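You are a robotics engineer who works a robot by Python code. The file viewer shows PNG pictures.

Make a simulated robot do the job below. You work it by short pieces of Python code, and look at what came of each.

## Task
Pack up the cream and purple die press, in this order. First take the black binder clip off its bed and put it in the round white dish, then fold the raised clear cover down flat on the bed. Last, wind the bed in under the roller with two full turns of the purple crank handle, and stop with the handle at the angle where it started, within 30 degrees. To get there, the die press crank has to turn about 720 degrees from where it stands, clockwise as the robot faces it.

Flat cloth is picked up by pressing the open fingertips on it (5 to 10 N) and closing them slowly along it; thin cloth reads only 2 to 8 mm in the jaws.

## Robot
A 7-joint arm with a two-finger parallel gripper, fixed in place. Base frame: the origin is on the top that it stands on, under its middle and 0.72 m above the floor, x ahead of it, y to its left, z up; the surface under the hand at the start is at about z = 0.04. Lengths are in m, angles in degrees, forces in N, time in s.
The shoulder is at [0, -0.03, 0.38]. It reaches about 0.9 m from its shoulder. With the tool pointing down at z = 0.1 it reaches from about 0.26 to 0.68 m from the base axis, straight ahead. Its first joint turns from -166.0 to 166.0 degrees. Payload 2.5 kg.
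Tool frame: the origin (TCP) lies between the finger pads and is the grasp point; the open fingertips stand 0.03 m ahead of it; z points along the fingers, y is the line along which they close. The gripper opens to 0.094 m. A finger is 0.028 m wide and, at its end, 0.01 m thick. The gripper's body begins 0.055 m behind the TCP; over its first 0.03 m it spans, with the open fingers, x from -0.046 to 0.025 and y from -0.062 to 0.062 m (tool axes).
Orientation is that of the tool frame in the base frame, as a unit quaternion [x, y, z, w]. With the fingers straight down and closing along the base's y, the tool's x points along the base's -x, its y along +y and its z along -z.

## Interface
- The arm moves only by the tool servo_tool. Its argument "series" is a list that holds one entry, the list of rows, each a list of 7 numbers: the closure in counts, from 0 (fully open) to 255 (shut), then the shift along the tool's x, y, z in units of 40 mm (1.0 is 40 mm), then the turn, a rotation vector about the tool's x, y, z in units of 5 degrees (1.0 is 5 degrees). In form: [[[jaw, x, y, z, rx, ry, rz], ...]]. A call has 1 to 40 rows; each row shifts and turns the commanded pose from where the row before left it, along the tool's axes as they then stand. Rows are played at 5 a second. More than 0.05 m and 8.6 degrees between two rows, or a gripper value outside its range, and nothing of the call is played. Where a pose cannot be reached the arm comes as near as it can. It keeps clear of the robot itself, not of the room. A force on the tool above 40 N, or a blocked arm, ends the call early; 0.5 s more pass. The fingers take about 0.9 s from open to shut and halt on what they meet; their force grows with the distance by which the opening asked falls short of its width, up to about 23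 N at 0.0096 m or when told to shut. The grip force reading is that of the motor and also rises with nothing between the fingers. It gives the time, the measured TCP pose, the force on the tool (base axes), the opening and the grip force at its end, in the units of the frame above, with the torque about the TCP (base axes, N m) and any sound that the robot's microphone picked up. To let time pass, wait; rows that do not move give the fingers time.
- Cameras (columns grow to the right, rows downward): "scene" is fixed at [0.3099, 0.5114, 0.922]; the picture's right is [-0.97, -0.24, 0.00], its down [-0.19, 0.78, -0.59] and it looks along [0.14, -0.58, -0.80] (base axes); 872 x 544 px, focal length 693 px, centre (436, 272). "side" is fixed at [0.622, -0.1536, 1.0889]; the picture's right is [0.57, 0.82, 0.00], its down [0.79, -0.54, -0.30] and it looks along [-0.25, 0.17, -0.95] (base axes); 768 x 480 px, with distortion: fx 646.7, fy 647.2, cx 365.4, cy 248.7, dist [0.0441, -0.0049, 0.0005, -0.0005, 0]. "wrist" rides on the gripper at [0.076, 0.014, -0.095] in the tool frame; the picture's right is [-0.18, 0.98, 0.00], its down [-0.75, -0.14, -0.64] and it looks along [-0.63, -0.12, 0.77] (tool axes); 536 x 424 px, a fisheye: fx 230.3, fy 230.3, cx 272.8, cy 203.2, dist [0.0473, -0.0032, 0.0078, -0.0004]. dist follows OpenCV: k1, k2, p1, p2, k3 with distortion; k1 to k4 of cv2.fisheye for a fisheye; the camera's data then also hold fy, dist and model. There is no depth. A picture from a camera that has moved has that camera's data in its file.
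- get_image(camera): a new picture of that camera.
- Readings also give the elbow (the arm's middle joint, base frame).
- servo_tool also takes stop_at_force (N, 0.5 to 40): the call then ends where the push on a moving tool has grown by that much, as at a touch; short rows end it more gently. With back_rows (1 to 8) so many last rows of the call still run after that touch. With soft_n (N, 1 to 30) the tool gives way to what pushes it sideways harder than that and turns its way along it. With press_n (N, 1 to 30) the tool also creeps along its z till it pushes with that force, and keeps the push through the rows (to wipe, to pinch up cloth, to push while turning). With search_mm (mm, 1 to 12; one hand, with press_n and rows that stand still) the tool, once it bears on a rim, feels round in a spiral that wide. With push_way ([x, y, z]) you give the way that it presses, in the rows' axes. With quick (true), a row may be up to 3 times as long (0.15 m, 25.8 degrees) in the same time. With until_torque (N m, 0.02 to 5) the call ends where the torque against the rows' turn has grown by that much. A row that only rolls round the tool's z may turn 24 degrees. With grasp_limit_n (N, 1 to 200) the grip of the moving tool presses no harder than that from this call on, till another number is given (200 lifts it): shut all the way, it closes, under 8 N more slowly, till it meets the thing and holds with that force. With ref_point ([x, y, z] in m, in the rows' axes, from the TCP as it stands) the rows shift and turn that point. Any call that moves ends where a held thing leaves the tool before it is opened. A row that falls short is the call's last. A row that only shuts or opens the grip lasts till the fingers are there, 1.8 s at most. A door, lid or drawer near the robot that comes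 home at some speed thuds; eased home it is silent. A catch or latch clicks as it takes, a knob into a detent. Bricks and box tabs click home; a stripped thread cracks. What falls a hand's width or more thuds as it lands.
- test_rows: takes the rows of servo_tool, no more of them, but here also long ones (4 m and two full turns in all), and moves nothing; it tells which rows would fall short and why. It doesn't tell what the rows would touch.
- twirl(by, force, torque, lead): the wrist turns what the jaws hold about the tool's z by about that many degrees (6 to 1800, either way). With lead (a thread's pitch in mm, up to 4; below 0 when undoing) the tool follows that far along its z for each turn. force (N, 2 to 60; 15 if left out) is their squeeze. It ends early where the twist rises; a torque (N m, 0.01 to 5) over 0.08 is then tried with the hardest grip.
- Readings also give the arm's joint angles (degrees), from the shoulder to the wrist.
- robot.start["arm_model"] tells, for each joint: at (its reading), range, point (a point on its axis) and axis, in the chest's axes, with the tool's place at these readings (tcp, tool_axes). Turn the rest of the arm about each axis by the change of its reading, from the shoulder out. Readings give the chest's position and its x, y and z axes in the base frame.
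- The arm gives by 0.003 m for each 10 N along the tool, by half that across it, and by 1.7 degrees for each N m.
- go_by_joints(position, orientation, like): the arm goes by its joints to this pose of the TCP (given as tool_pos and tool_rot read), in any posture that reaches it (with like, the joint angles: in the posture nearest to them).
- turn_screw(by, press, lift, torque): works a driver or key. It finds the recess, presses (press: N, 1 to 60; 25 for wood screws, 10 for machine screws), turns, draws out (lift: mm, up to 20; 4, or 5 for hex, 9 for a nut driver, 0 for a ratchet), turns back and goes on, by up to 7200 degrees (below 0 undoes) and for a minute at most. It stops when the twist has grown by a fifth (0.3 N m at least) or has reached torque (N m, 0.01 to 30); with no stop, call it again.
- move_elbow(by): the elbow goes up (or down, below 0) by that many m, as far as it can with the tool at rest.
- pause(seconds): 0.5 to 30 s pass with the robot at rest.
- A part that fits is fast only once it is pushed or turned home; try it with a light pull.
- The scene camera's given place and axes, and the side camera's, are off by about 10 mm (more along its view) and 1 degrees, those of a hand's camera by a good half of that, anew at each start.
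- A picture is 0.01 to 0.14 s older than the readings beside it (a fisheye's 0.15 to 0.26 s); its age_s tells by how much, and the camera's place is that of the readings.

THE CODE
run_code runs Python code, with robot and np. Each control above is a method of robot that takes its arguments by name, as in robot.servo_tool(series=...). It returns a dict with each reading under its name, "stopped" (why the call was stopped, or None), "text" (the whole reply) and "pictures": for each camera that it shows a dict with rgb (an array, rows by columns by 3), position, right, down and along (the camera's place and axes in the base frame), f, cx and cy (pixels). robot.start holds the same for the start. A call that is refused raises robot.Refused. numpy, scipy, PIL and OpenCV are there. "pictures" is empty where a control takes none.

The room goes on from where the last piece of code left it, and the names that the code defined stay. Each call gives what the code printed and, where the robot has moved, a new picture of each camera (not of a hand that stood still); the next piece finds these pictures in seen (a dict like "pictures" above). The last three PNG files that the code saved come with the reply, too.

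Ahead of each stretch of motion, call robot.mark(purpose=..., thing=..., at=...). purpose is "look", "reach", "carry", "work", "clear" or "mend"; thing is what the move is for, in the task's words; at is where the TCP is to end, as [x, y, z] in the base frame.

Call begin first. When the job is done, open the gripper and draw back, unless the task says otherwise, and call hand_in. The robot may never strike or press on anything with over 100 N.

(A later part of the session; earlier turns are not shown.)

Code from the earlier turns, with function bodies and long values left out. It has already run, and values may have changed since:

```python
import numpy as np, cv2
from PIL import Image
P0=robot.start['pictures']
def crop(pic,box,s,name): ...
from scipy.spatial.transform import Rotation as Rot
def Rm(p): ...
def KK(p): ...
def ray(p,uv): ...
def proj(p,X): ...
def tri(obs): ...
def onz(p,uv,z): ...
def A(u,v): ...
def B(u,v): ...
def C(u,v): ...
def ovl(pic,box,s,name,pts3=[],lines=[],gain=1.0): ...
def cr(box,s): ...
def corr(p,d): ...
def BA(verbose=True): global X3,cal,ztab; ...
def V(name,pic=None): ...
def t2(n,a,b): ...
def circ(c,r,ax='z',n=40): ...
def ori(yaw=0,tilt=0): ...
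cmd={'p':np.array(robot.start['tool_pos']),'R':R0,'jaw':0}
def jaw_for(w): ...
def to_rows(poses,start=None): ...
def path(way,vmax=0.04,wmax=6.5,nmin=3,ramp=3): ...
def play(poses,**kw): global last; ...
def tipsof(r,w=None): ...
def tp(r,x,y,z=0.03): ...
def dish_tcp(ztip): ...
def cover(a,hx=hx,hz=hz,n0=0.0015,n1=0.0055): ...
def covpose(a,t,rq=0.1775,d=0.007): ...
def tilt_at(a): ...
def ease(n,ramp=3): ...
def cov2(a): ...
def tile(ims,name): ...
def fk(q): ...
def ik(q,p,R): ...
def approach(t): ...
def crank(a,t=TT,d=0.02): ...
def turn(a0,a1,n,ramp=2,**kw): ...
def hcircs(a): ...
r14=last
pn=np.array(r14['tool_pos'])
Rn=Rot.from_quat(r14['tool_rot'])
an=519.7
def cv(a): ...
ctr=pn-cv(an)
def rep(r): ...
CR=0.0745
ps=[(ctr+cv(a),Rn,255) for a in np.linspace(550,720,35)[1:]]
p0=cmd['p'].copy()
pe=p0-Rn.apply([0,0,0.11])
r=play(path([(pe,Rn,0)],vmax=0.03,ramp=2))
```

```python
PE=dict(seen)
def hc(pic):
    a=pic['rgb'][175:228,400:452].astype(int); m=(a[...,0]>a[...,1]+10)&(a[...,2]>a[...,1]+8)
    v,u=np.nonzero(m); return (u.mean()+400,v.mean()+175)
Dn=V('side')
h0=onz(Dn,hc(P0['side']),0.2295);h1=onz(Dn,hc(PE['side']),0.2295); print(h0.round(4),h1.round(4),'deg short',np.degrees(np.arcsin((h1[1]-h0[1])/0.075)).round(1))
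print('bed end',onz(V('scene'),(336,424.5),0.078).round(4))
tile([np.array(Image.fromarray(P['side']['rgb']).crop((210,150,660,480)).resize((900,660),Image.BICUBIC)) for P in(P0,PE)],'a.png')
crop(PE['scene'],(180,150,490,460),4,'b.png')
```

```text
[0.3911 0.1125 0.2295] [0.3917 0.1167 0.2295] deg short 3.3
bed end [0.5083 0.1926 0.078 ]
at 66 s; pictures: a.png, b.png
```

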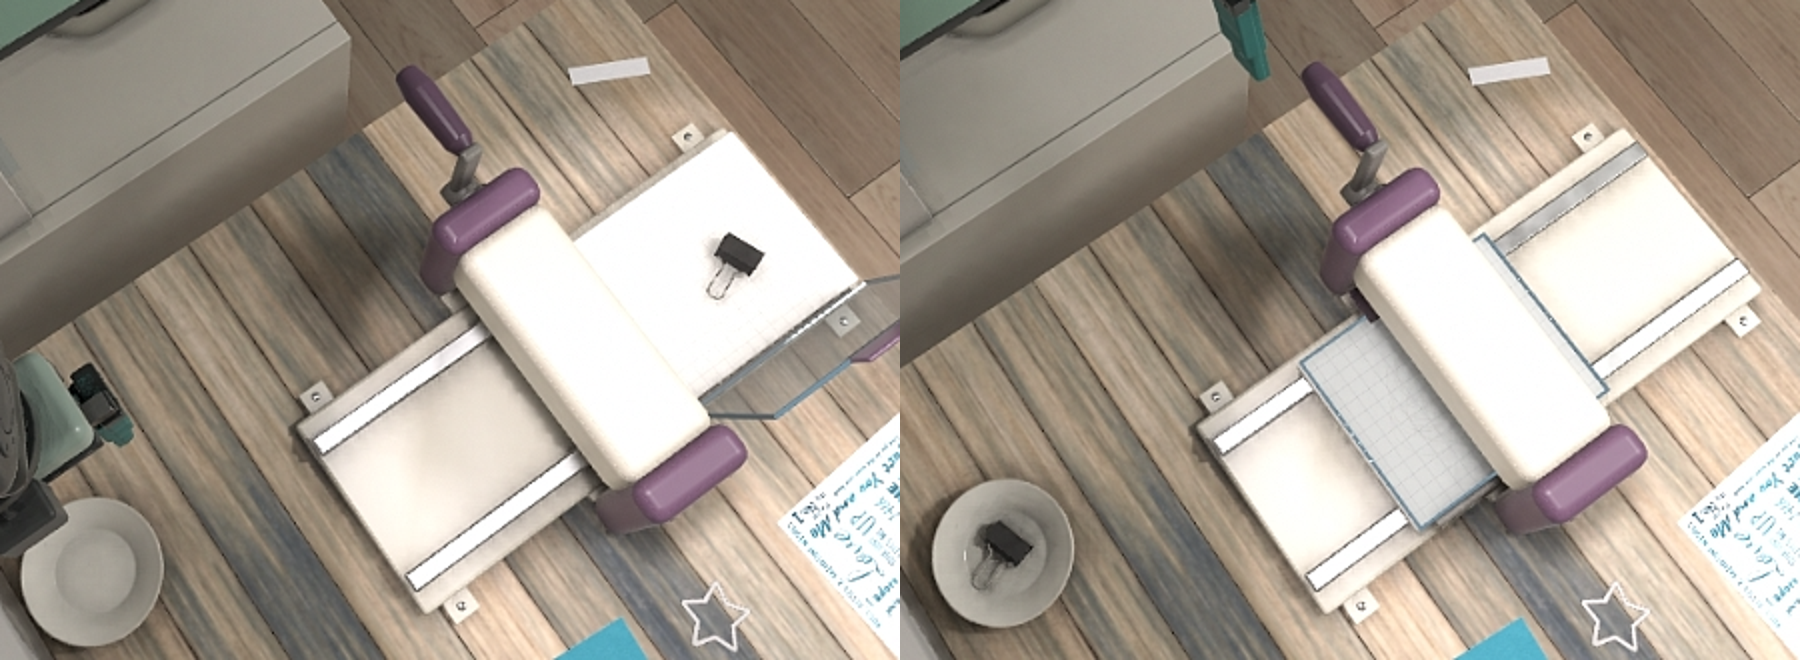

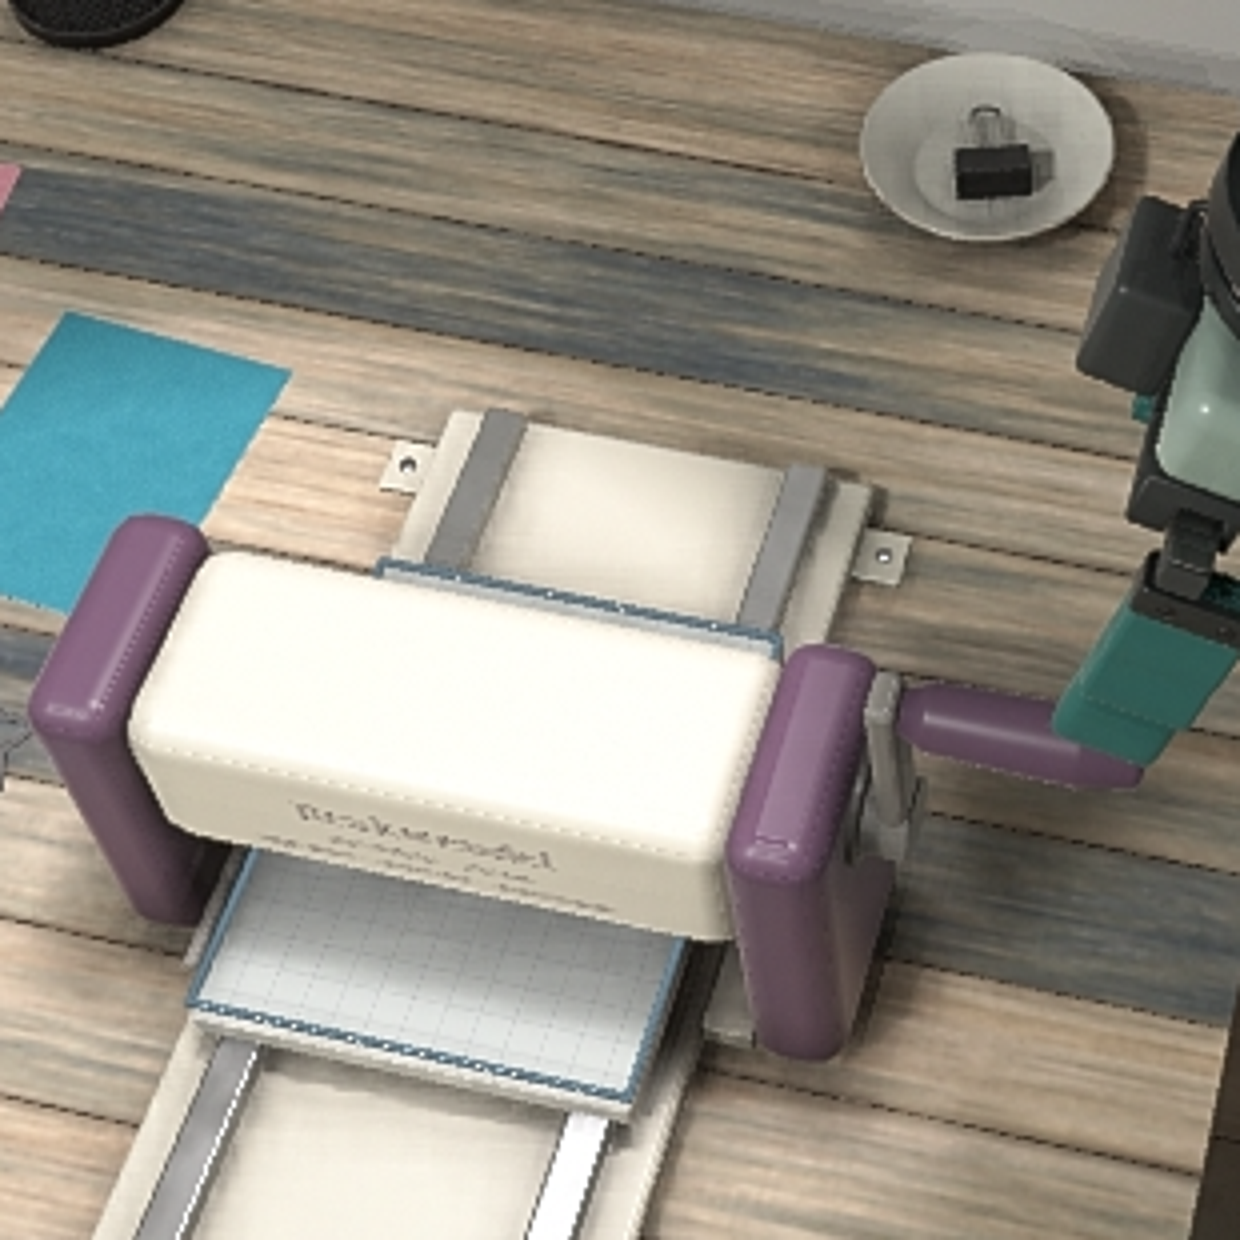

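Request:
hand_in()

```text
Handed in.
```

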